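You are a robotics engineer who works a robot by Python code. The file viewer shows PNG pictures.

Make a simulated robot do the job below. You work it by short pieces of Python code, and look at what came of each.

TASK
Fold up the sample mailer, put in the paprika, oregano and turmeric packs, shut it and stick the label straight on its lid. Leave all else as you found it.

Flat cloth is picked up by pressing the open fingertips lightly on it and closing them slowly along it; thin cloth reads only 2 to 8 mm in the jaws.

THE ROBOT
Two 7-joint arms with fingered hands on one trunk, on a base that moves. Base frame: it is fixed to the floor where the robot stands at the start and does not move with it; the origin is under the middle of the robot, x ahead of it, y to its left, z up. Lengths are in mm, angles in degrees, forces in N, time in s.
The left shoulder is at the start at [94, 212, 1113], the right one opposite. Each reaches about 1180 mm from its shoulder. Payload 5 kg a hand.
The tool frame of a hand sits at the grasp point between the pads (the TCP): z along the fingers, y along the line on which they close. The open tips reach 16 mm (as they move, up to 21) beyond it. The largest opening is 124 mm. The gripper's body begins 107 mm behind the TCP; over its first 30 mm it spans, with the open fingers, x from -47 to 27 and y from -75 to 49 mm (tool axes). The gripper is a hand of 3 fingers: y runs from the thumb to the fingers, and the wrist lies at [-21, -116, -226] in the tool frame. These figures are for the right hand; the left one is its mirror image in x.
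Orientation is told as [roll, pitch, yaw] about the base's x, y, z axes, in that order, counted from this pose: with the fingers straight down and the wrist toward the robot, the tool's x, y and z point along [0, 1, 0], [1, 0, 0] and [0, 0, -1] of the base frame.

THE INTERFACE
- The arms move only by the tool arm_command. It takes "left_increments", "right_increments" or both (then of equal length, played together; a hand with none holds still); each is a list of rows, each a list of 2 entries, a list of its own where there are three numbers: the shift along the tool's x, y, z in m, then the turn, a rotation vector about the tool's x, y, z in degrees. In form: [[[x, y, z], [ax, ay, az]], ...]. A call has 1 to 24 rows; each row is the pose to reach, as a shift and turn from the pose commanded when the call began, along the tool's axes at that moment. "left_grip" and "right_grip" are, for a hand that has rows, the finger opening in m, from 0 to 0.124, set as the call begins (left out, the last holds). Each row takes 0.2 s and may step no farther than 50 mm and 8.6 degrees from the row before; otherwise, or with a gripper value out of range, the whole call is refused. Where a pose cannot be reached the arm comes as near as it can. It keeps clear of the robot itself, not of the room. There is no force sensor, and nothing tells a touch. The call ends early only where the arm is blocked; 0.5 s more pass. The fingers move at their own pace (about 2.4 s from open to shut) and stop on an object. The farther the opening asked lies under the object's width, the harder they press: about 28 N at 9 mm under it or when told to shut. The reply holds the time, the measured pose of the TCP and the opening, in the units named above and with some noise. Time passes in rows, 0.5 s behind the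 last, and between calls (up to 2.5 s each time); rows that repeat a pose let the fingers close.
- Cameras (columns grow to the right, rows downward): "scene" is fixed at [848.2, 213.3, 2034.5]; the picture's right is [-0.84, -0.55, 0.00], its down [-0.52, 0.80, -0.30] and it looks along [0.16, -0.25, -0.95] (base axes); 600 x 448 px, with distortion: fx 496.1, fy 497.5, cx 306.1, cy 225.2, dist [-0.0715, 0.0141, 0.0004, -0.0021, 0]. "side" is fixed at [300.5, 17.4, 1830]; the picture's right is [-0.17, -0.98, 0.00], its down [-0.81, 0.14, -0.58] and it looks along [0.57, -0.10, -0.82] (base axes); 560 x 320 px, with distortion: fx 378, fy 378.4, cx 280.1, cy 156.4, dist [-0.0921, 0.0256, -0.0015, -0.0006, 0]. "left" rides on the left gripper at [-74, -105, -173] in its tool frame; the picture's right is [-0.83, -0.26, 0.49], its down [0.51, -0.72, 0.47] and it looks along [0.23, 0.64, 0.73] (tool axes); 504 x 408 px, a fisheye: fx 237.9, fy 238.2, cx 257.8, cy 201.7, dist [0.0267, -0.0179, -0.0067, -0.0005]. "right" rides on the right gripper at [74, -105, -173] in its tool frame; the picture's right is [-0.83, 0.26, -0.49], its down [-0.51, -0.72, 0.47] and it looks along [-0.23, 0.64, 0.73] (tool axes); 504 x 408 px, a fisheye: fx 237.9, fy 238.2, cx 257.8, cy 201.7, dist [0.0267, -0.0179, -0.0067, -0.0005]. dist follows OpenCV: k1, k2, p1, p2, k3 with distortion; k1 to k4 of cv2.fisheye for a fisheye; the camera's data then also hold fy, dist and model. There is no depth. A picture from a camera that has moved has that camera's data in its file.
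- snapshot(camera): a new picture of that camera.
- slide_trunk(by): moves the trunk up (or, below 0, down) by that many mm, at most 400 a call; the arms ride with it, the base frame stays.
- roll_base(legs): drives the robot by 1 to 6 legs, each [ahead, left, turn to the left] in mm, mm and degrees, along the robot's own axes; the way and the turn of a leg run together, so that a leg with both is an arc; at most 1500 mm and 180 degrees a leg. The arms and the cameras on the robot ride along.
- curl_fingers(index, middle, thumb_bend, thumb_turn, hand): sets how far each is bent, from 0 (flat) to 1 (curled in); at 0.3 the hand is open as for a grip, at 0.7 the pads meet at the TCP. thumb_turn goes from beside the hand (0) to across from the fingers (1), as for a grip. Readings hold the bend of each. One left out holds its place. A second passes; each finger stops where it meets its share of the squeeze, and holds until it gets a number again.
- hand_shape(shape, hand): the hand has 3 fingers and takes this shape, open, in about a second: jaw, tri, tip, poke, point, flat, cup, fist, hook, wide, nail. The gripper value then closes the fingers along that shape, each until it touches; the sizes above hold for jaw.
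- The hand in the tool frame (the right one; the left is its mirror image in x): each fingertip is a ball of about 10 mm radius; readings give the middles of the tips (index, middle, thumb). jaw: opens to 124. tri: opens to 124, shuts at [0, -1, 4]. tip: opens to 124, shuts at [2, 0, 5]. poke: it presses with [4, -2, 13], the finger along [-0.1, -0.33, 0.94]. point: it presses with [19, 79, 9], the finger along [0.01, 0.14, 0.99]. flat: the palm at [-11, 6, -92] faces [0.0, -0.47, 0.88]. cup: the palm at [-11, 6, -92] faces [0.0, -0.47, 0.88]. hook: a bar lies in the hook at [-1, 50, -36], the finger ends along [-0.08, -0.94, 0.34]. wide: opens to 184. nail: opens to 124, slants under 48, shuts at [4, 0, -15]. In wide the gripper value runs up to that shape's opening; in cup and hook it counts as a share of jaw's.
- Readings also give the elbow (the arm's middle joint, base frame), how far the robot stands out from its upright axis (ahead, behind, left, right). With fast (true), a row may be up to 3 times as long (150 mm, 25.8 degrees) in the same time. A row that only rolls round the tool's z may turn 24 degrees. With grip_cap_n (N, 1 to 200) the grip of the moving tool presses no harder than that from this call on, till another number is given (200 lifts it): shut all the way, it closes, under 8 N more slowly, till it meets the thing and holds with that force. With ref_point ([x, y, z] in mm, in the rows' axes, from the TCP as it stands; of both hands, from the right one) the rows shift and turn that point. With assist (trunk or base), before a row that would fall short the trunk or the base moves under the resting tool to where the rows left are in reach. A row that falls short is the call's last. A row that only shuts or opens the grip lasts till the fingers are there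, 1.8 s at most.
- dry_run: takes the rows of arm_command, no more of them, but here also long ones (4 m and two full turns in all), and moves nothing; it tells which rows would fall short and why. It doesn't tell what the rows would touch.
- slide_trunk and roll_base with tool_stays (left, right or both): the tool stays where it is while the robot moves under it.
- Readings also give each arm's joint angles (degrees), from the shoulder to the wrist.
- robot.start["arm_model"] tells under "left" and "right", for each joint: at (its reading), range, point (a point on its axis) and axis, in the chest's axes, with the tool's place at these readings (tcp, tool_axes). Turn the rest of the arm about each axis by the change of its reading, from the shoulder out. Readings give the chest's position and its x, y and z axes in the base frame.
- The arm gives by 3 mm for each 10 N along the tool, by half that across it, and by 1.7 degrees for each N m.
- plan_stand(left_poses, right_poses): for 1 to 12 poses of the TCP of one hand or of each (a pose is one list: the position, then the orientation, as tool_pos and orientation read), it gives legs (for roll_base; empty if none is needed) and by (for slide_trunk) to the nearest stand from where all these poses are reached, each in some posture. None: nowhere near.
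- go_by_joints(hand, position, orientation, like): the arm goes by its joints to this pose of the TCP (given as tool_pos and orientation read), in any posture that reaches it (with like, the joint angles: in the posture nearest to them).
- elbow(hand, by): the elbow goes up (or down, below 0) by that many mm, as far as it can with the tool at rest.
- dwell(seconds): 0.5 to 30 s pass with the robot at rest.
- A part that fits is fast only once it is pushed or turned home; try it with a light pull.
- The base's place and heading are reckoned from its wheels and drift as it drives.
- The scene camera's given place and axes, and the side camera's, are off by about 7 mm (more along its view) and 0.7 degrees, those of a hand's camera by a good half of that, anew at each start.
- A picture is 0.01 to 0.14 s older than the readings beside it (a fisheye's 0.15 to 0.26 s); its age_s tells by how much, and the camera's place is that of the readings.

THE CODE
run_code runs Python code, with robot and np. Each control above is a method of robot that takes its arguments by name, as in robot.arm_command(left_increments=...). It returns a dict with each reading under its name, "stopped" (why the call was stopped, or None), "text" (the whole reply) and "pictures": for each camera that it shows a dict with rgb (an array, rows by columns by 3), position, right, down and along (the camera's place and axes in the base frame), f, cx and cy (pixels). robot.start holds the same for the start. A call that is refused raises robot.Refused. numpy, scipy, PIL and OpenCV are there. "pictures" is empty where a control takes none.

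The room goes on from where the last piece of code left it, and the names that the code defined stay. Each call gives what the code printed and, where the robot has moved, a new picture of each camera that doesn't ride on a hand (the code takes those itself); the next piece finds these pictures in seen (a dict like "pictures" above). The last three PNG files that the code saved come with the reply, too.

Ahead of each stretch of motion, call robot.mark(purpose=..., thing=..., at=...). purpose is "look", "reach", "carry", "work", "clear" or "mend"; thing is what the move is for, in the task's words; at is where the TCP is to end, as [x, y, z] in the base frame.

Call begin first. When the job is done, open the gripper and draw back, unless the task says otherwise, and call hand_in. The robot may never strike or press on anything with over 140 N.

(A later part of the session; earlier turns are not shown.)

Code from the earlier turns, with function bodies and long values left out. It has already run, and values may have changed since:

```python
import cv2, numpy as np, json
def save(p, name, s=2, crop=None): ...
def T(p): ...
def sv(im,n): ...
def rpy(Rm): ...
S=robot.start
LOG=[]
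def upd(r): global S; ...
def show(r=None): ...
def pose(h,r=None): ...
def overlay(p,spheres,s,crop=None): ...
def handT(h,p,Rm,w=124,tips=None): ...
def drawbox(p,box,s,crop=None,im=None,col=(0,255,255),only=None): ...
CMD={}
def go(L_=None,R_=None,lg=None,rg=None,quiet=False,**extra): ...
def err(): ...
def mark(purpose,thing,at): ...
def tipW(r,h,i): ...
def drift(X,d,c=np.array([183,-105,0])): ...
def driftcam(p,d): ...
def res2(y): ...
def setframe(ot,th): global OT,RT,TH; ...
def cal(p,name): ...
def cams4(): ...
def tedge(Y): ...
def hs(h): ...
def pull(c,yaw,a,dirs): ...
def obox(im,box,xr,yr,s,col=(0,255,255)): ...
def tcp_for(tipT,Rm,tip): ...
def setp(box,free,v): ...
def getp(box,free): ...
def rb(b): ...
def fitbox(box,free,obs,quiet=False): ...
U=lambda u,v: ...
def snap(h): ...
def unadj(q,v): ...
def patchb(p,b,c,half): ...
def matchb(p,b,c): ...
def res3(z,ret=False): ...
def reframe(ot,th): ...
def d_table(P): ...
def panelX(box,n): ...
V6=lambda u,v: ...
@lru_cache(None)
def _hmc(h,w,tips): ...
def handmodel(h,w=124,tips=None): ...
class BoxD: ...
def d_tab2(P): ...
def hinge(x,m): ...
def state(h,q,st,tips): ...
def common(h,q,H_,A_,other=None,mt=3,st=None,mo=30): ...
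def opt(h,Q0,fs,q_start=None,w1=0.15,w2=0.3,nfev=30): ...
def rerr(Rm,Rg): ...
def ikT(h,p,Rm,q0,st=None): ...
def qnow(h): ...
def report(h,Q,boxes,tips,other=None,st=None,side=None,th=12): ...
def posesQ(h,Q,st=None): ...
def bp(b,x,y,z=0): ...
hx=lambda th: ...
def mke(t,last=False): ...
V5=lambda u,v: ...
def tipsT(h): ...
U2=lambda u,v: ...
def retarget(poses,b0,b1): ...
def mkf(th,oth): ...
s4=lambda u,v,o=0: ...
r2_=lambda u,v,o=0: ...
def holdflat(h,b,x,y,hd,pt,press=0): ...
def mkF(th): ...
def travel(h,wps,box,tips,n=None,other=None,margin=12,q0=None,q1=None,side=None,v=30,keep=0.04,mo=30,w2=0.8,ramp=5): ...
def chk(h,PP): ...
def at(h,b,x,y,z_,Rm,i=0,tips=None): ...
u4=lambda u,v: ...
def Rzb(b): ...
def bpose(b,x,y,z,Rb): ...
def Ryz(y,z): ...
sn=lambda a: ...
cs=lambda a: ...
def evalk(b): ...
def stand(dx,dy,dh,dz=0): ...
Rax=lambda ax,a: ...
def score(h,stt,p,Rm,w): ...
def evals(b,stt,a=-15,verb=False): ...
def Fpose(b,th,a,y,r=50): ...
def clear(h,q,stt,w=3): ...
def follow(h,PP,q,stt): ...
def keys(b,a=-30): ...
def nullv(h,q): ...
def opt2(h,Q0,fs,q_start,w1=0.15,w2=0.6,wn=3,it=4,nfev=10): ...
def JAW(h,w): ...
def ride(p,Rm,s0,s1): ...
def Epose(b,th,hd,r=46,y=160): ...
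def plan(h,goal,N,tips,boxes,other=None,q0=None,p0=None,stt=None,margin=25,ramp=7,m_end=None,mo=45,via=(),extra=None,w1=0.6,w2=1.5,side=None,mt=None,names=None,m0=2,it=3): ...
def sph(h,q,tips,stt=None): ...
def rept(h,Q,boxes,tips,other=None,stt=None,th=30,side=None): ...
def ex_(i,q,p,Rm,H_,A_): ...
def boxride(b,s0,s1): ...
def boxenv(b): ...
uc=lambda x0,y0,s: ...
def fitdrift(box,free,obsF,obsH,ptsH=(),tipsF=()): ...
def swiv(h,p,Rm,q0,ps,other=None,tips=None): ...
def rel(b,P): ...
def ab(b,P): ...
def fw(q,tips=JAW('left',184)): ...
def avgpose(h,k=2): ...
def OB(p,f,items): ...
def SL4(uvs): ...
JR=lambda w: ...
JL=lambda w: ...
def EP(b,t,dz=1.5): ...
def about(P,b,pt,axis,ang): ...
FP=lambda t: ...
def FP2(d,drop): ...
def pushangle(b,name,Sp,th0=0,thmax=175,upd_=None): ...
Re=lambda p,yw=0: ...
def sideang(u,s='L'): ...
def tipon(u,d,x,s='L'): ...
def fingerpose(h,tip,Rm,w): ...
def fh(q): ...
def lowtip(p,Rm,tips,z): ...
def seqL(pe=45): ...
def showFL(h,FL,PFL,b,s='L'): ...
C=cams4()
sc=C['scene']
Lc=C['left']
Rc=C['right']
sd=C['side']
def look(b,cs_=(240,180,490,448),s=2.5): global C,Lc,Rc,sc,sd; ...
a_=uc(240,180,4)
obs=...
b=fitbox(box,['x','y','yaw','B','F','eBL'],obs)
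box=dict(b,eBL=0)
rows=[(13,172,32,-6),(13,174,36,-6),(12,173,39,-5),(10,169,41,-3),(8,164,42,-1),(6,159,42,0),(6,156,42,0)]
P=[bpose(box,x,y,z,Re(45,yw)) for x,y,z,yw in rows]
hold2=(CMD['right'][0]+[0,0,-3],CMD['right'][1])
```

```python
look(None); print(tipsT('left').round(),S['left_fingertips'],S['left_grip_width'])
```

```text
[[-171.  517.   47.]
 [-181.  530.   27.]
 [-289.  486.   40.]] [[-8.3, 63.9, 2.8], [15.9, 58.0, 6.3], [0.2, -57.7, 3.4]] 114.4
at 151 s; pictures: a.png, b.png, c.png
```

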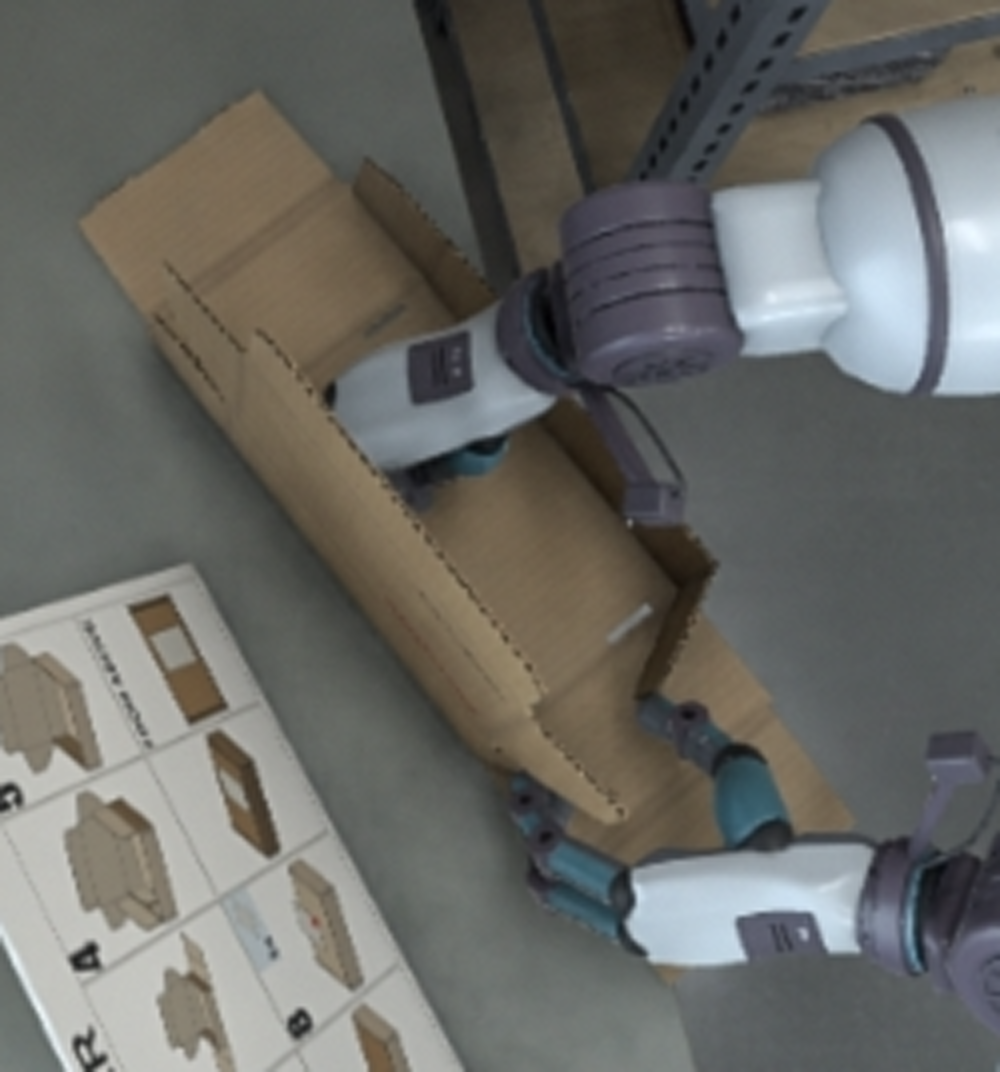

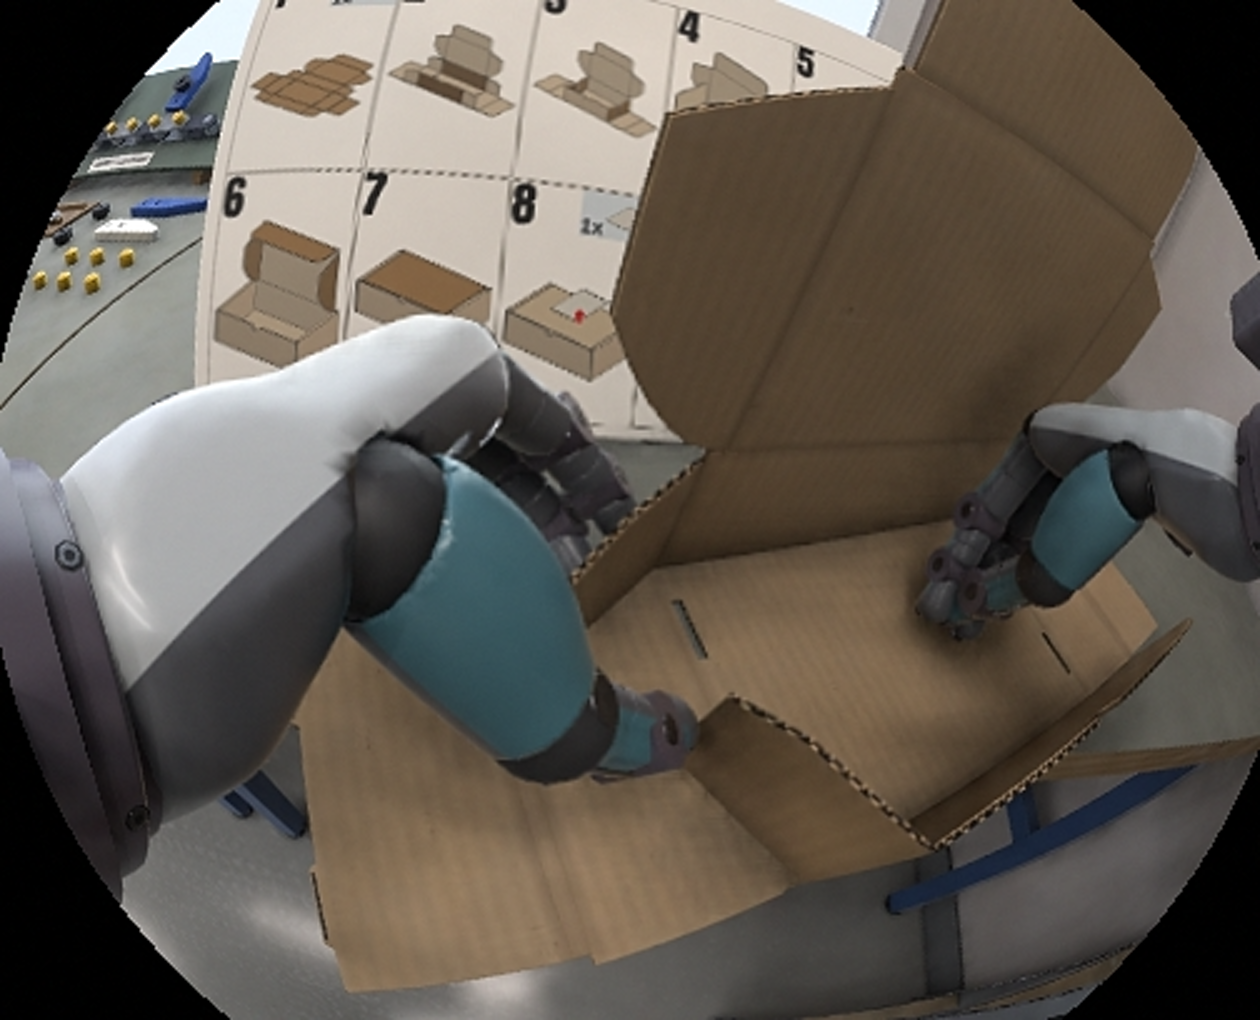

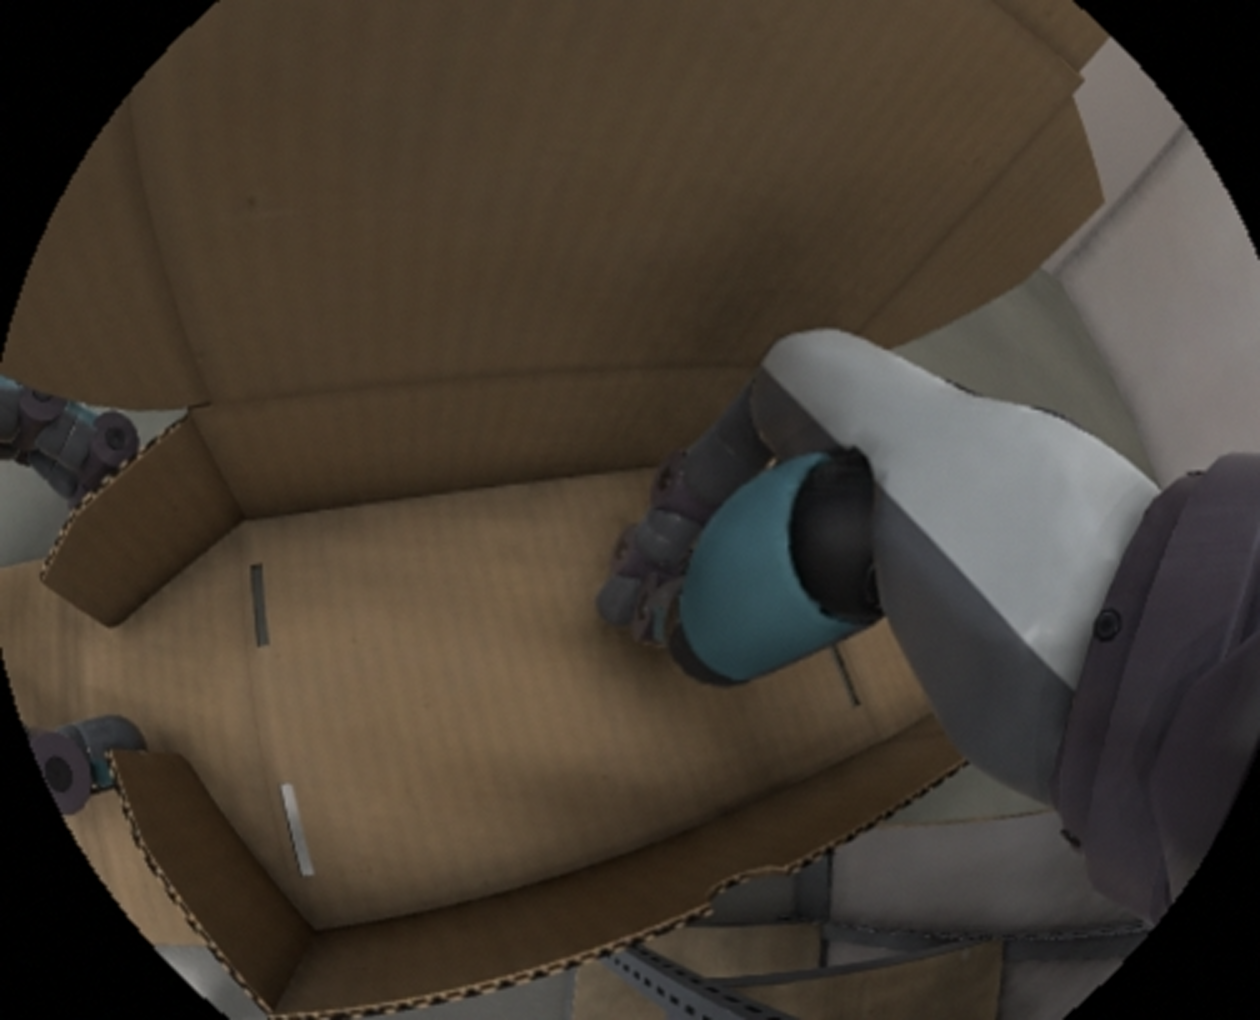

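```python
a_=uc(240,180,4)
obs=OB(Lc,U,SL4([(690,629),None,None,(1056,653)])+[('IL',(-71,280),(348,992)),('SL',(-77,197),(597,965)),('eFL',(-135,190),(733,695)),('eFL',(-80,190),(686,765)),('F',(-154,118),(933,848)),('B',(154,118),(708,452)),('dL',(272,178),(668,115)),('lid',(302,110),(899,70)),('lid',(302,-110),(1152,243)),('eFR',(-135,-190),(1190,620)),('IR',(-71,-280),(1156,625))])
obs+=OB(Rc,U,SL4([(259,605),(297,830),None,(847,675)])+[('eBL',(135,190),(42,578)),('eBL',(80,190),(114,628)),('B',(154,118),(190,408)),('eFL',(-135,190),(113,754)),('eFL',(-80,190),(183,753)),('F',(-154,118),(275,1014)),('lid',(302,-110),(1083,78)),('dR',(272,-178),(1104,200))])
obs+=OB(sc,a_,SL4([None,(629,624),None,(385,320)])+[('IR',(-71,-280),(258,89)),('IR',(71,-280),(78,223)),('eFR',(-135,-190),(366,158)),('dR',(272,-178),(166,262)),('F',(-154,118),(715,566))])
b=fitbox(dict(box,eBL=50,eFL=55,B=95,F=85,yaw=23),['x','y','yaw','B','lid','F','eBL','eFL','z','rx','ry'],obs); sv(drawbox(Lc,b,2.5),'b.png'); sv(drawbox(Rc,b,2.5),'c.png')
print(rel(b,pose('left'))[0].round(1),((np.array(tipsT('left'))-[*b['c'],0])@Rzb(b)).round(),rel(b,pose('right'))[0].round())
print(BoxD(b,['eBL','eFL']).local(np.array(tipsT('left'))).round())
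```

```text
{'c': (-197.7, 348.9), 'yaw': 22.8, 'B': 92.1, 'lid': 0.9, 'F': 83.7, 'dL': 9.0, 'eBL': 30.6, 'eFL': 64.8, 'z': -0.1, 'rx': -0.4, 'ry': -0.7} res [[-0.2, 0.5], [0.2, -0.2], [1.6, 0.4], [2.2, -2.1], [-0.5, 0.7], [-5.4, -7.4], [1.4, 0.3], [0.6, -1.1], [-0.9, -0.3], [1.2, -0.1], [1.3, -0.4], [-0.9, 0.1], [0.6, 0.4], [0.3, 0.4], [-0.3, -1.3], [-2.8, -0.9], [0.2, 0.1], [-0.4, -0.0], [-0.6, 0.4], [0.2, -0.5], [0.7, 0.2], [-1.1, 0.2], [-2.2, 1.6], [-1.8, -0.6], [0.0, -0.5], [0.1, -0.7], [0.9, -0.6], [0.3, -1.3], [0.7, -0.8], [0.7, -1.3], [0.6, -0.6]]
[ 26.8 158.9  42.7] [[ 90. 145.  47.]
 [ 85. 160.  27.]
 [-31. 162.  40.]] [  5. -24.  18.]
[[[ 123.  133.  -27.]
  [ 103.  149.  -30.]
  [ 121.  209.   68.]]

 [[-105.  284.   48.]
  [ -86.  284.   32.]
  [-112.  182.  -18.]]]
at 151 s; pictures: b.png, c.png
```

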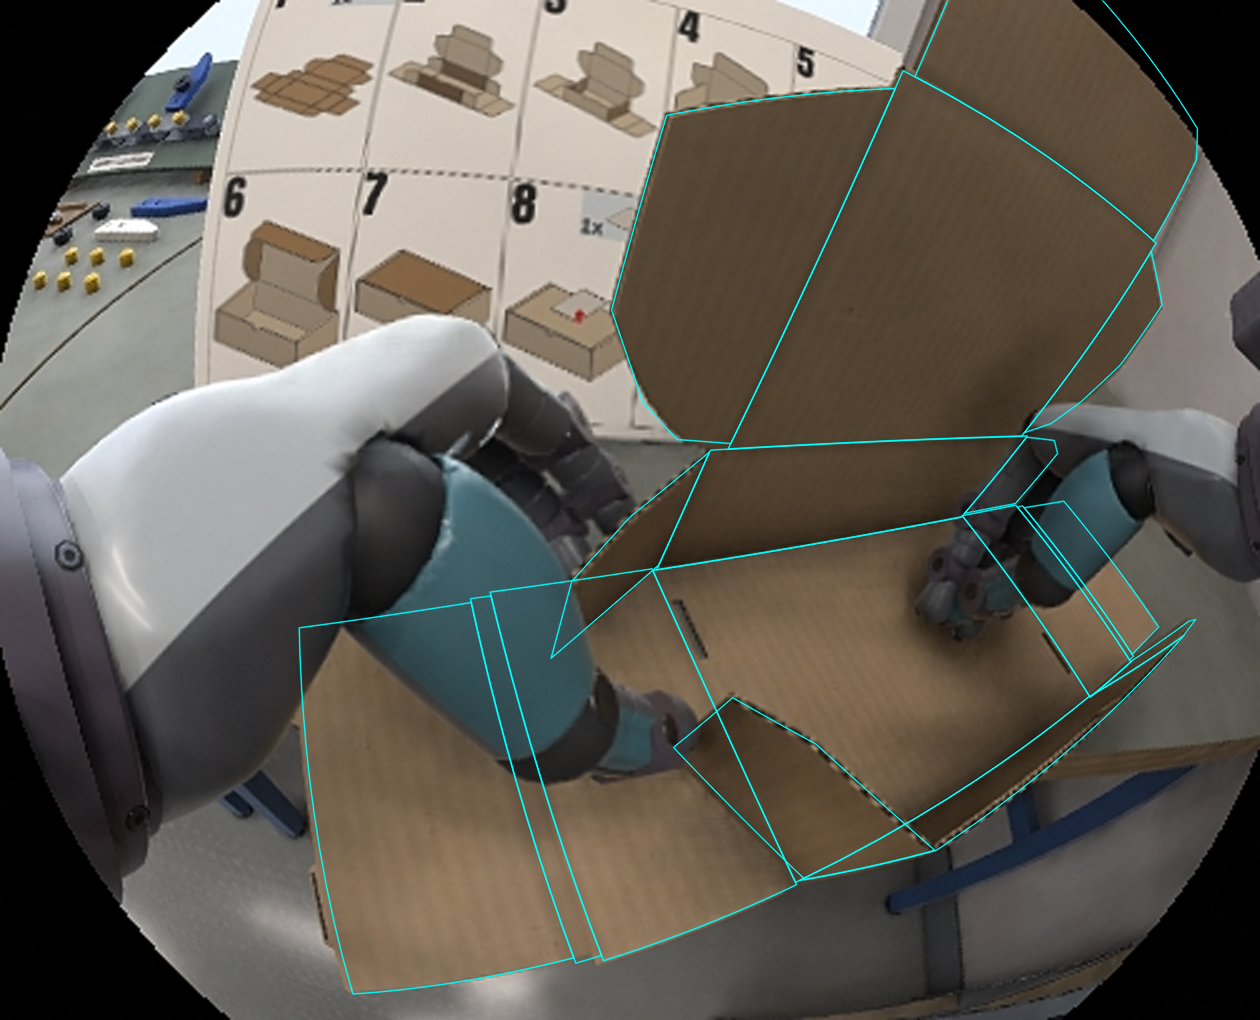

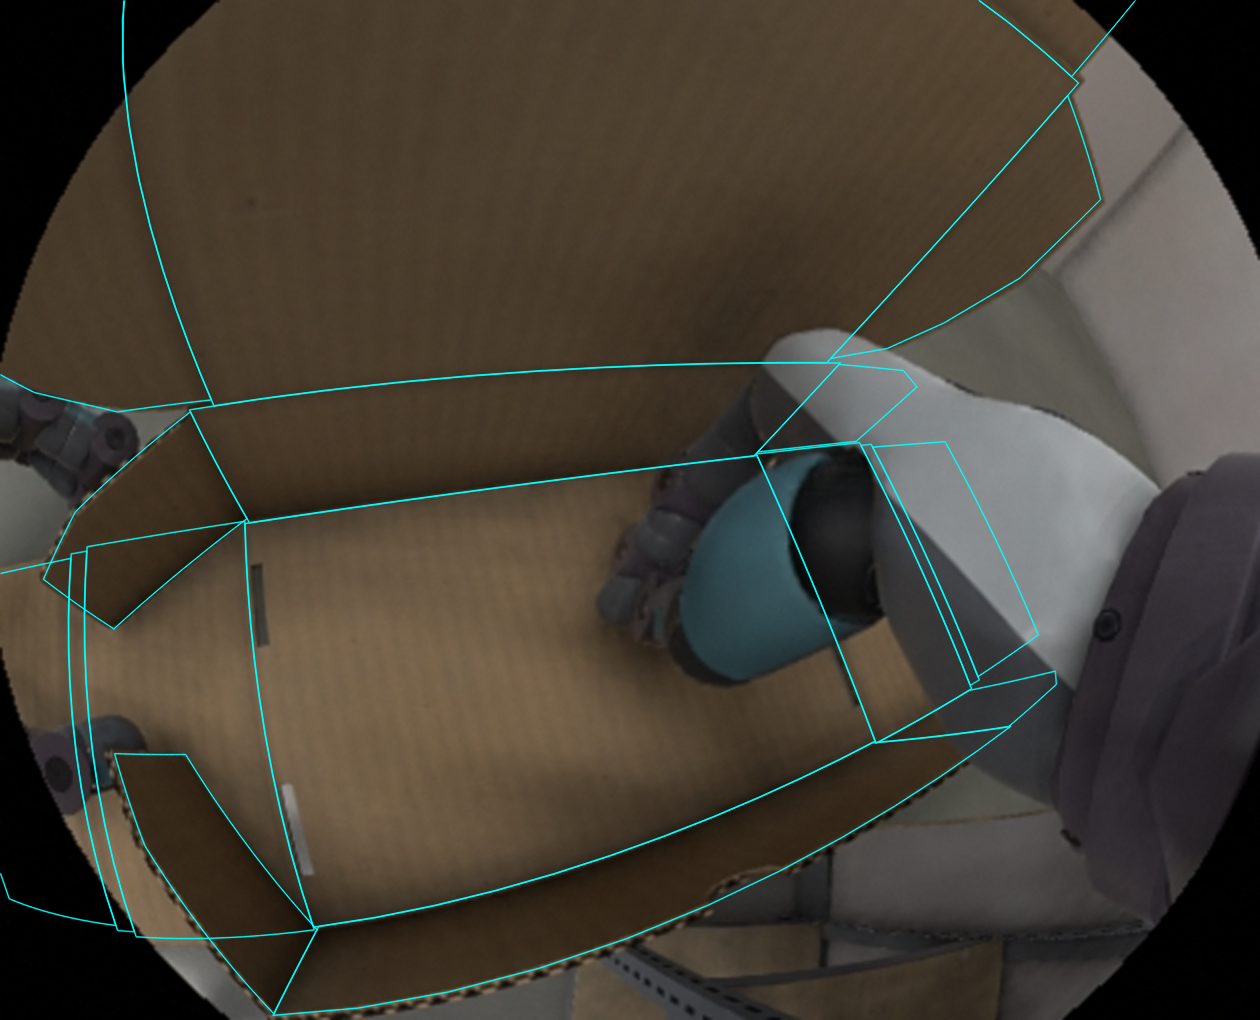

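```python
r=robot.snapshot(camera='left'); print(r.keys())
if 'left_fingertips' in r: upd(r); show(); err()
box=dict(c=b['c'],yaw=b['yaw'],B=92,lid=0,F=84,dL=9,eBL=31,eFL=65)
print(rel(box,pose('left'))[0].round(1),rpy(rel(box,pose('left'))[1]).round(1),((np.array(tipsT('left'))-[*box['c'],0])@Rzb(box)).round())
print(BoxD(box,['eBL','eFL']).local(np.array(tipsT('left'))).round())
sv(overlay(Rc,hs('left'),6,(0,130,130,340)),'a.png'); sv(overlay(Lc,hs('left'),6,(170,130,330,330)),'b.png')
```

```text
dict_keys(['stopped', 'text', 'taken', 'pictures'])
[ 26.8 158.9  42.7] [-44.8  -0.3  -5.3] [[ 90. 145.  47.]
 [ 85. 160.  27.]
 [-31. 162.  40.]]
[[[ 121.  133.  -27.]
  [ 101.  149.  -30.]
  [ 118.  210.   68.]]

 [[-104.  283.   47.]
  [ -85.  284.   31.]
  [-109.  181.  -19.]]]
at 151 s; pictures: a.png, b.png
```

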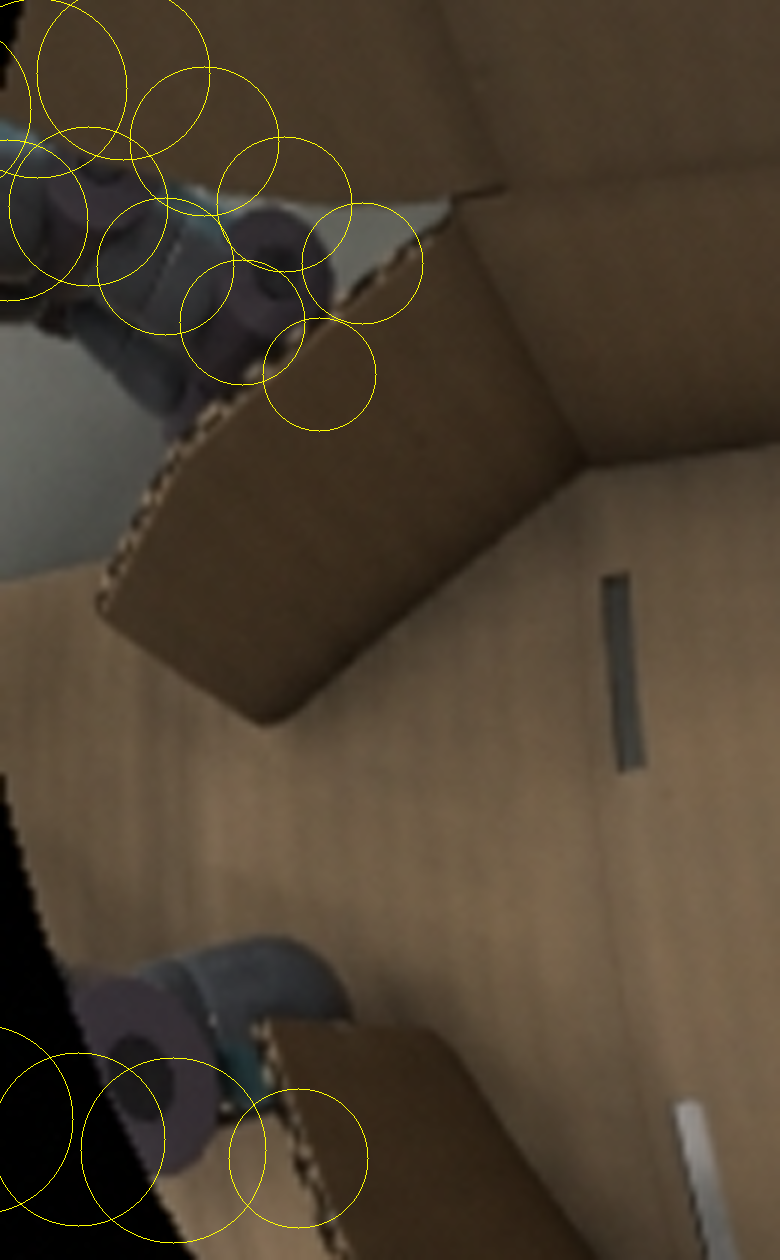

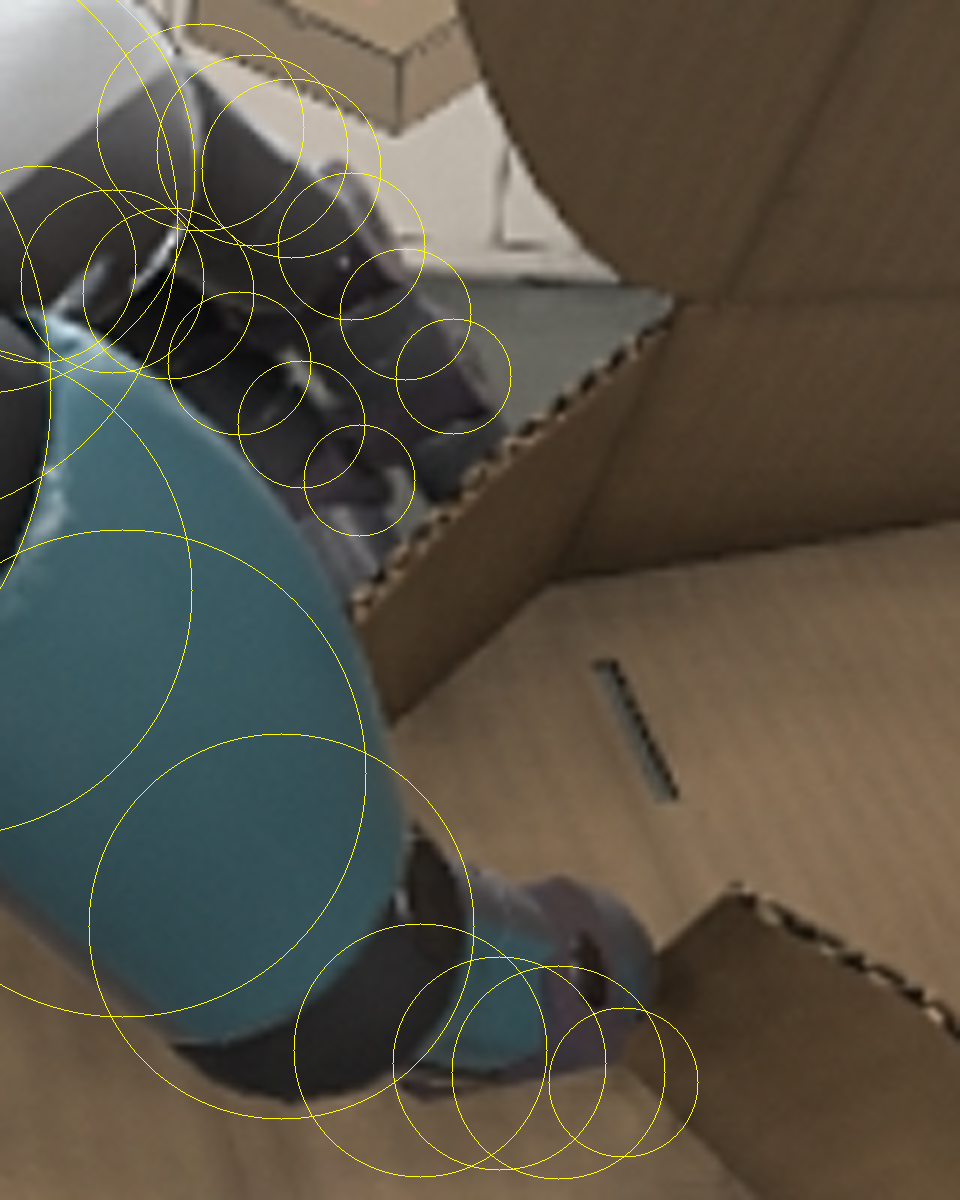

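```python
def tipsnow(h):
    r=robot.dry_run(**{h+'_increments':[[[0,0,0],[0,0,0]]]}); l=[x for x in r['text'].split('\n') if x.startswith(h+' fingertips')][0]
    return T(np.array(eval(l.split(': ')[-1]))),r
tn,r=tipsnow('left'); print(r.keys()); p,Rm=CMD['left']; print(((tn-p)@Rm).round(1),((tn-[*box['c'],0])@Rzb(box)).round()); print(BoxD(box,['eBL','eFL']).local(tn).round())
print([(x['clock'],x['left_grip_width'],x['left_bend']) for x in LOG[-4:]])
```

```text
dict_keys(['stopped', 'text', 'every row is in reach', 'left fingertips at the last pose, as now bent (base frame)', 'pictures'])
[[ -8.7  42.2   5.8]
 [ 15.4  31.2   5.8]
 [ -0.2 -39.5   5.9]] [[ 68. 146.  44.]
 [ 59. 164.  27.]
 [-12. 159.  38.]]
[[[ 119.  145.   -9.]
  [ 102.  165.  -10.]
  [ 116.  198.   53.]]

 [[-103.  264.   37.]
  [ -87.  261.   16.]
  [-106.  196.   -9.]]]
[(141.9, 183.6, [0.15, 0.16, 0.0, 1.0]), (146.0, 183.6, [0.15, 0.16, 0.0, 1.0]), (147.9, 183.6, [0.15, 0.16, 0.0, 1.0]), (149.8, 114.4, [0.36, 0.39, 0.36, 0.99])]
at 151 s; pictures: scene, side
```

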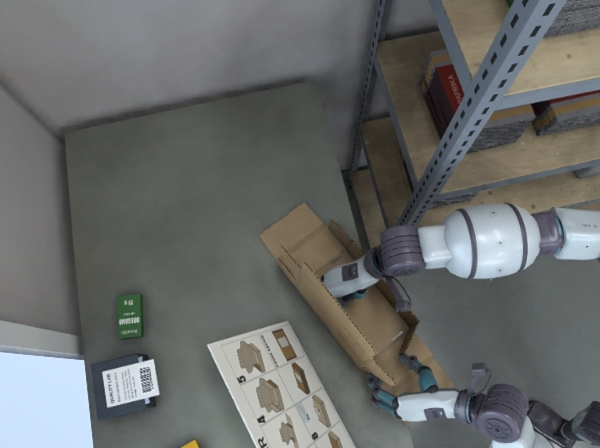

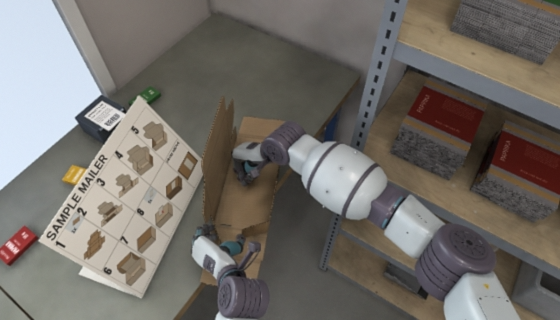

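```python
mark('work','near ears of the sample mailer',bp(box,3,104,40))
r=upd(robot.curl_fingers(hand='left',index=0.48,middle=0.48,thumb_bend=0.48)); show(); err(); print(S['left_bend'])
tn,_=tipsnow('left'); print(((tn-[*box['c'],0])@Rzb(box)).round())
look(box)
```

```text
t 152.0 stopped: None base [-22.6, -51.3, -0.2]
left T [-233.   507.4   41.7] [-44.9  -0.3  17.6] w 52.0 fingers q [ 32  12 -22 115 -24 -80 102] elb [-502. 1021.   -5.]
right T [-184.2  329.    17.8] [  9.3   5.  -14.5] w 0.0 jaw q [ 88  13 -72  56  71 -54   8] elb [-721.  395.  281.]
  left meas-cmd [ 1.3  0.5 -0.3] [ 0.2 -0.3 -0. ] tips [[-9, 35, 5], [16, 44, 6], [-1, -31, 4]]
  right meas-cmd [-1.6 -1.9  5.2] [-0.6 -0.2 -0.1] tips [[10, 2, 3], [-16, 4, 3], [-3, 5, -1]]
[0.53, 0.48, 0.52, 1.0]
[[ 63. 146.  44.]
 [ 72. 163.  27.]
 [ -3. 158.  39.]]
at 152 s; pictures: scene, side, a.png, b.png, c.png
```

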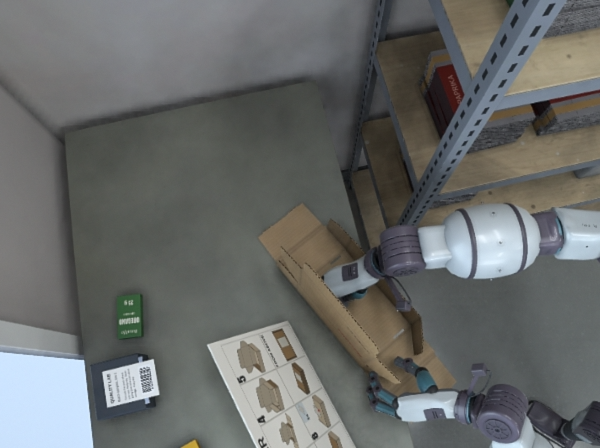

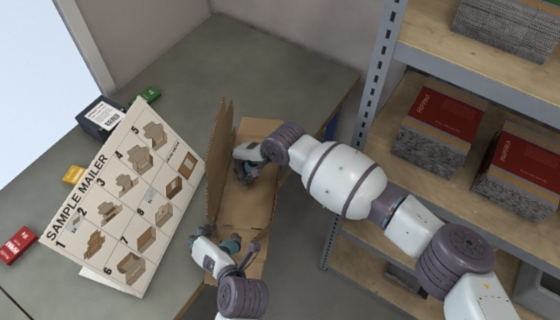

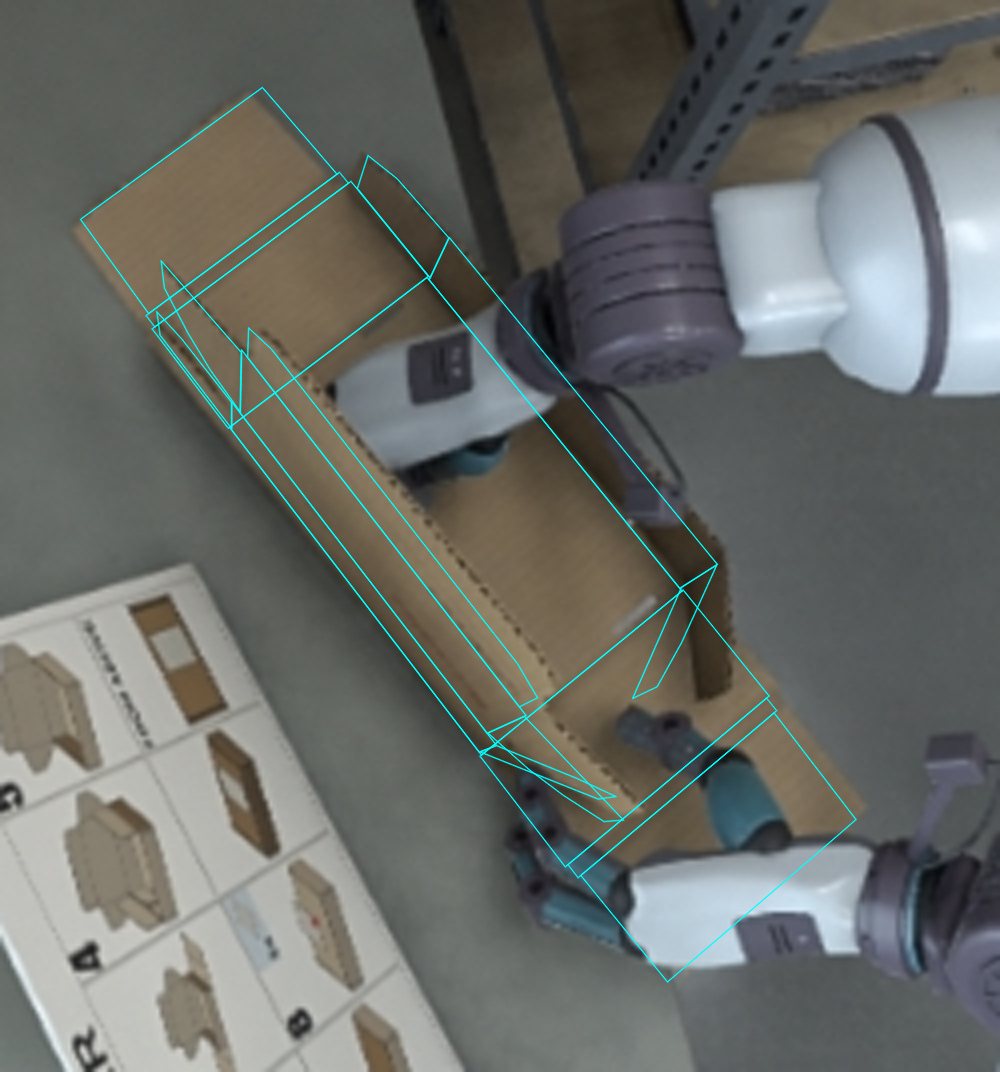

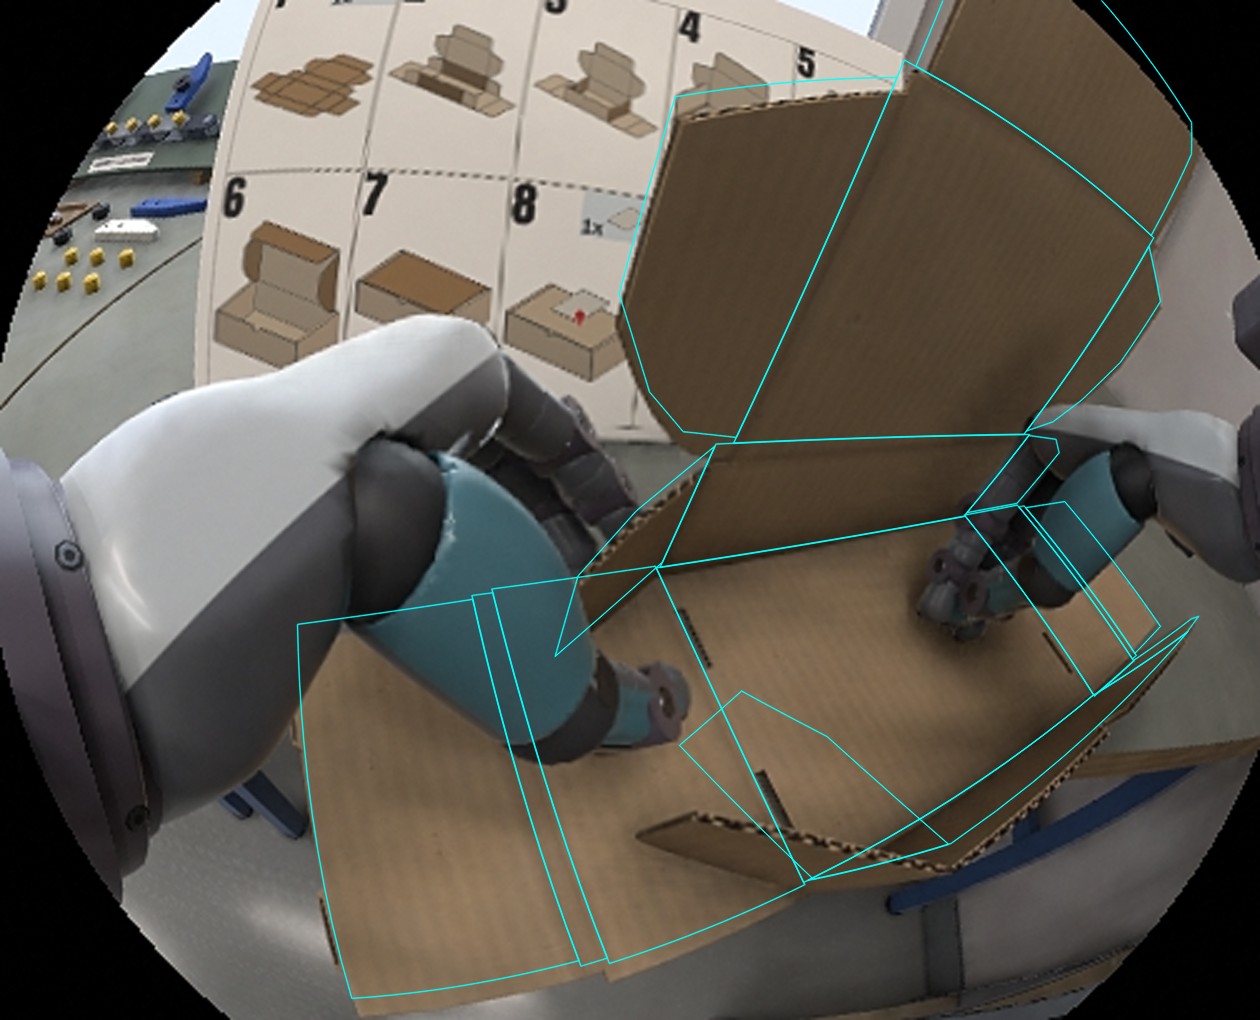

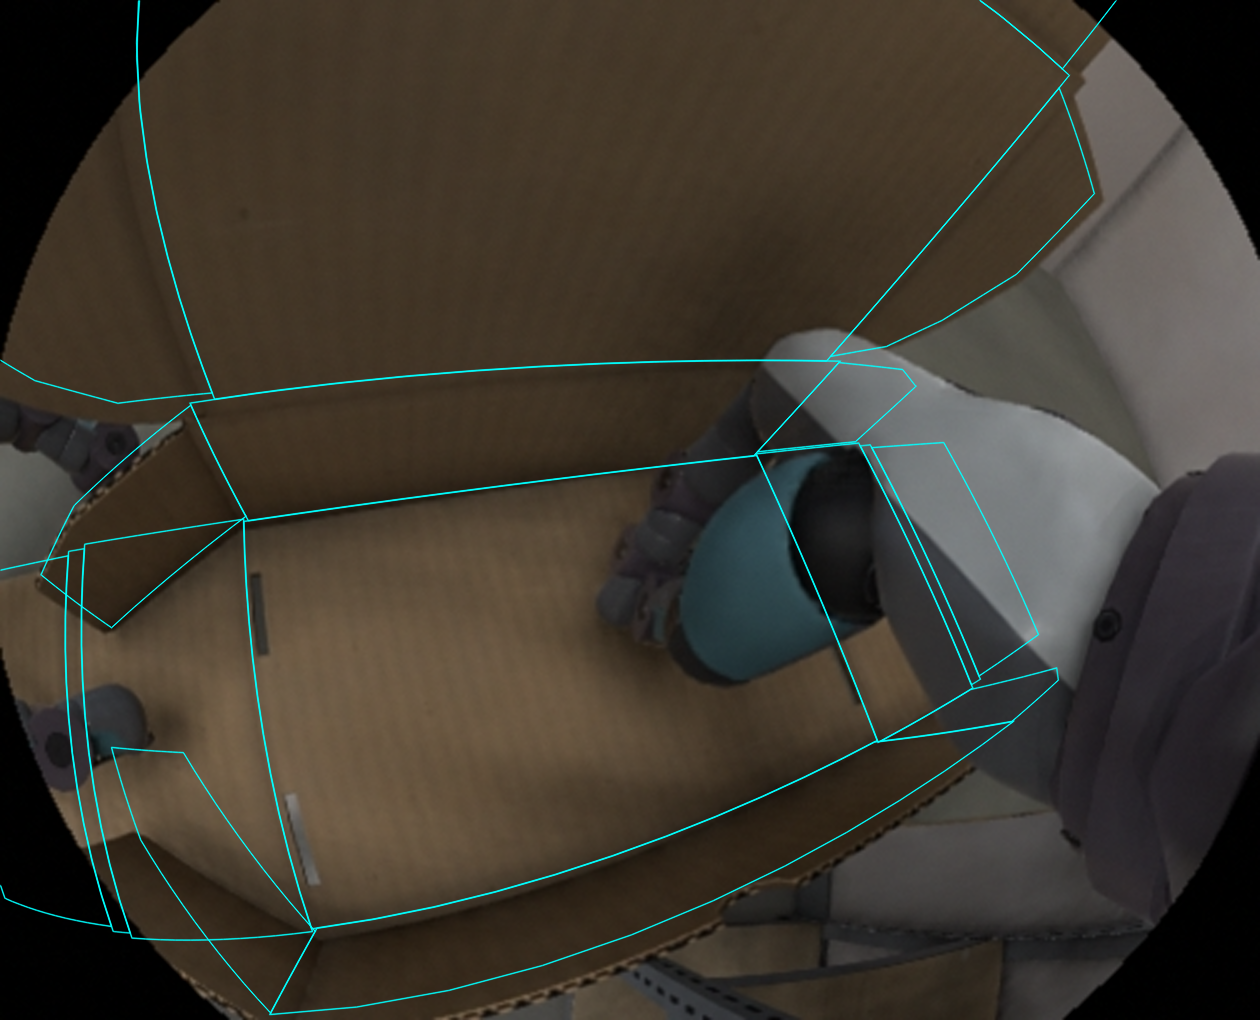

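```python
r=upd(robot.curl_fingers(hand='left',index=0.46,middle=0.46,thumb_bend=0.46)); show(); err(); print(S['left_bend'])
look(None); tn,_=tipsnow('left'); print(((tn-CMD['left'][0])@CMD['left'][1]).round())
```

```text
t 153.4 stopped: None base [-22.6, -51.3, -0.2]
left T [-233.3  506.9   41.6] [-44.9  -0.2  17.5] w 71.7 fingers q [ 32  12 -22 115 -24 -80 102] elb [-499. 1024.   -6.]
right T [-184.2  329.    17.8] [  9.3   5.  -14.5] w 0.0 jaw q [ 88  13 -72  56  71 -54   8] elb [-721.  395.  281.]
  left meas-cmd [ 1.   0.1 -0.4] [ 0.2 -0.2 -0.1] tips [[-10, 39, 6], [16, 47, 4], [1, -48, 4]]
  right meas-cmd [-1.6 -1.9  5.2] [-0.6 -0.2 -0.1] tips [[10, 2, 3], [-16, 4, 3], [-3, 5, -1]]
[0.51, 0.46, 0.46, 1.0]
[[-10.  58.   6.]
 [ 16.  47.   5.]
 [  0. -48.   5.]]
at 154 s; pictures: scene, side, a.png, b.png, c.png
```

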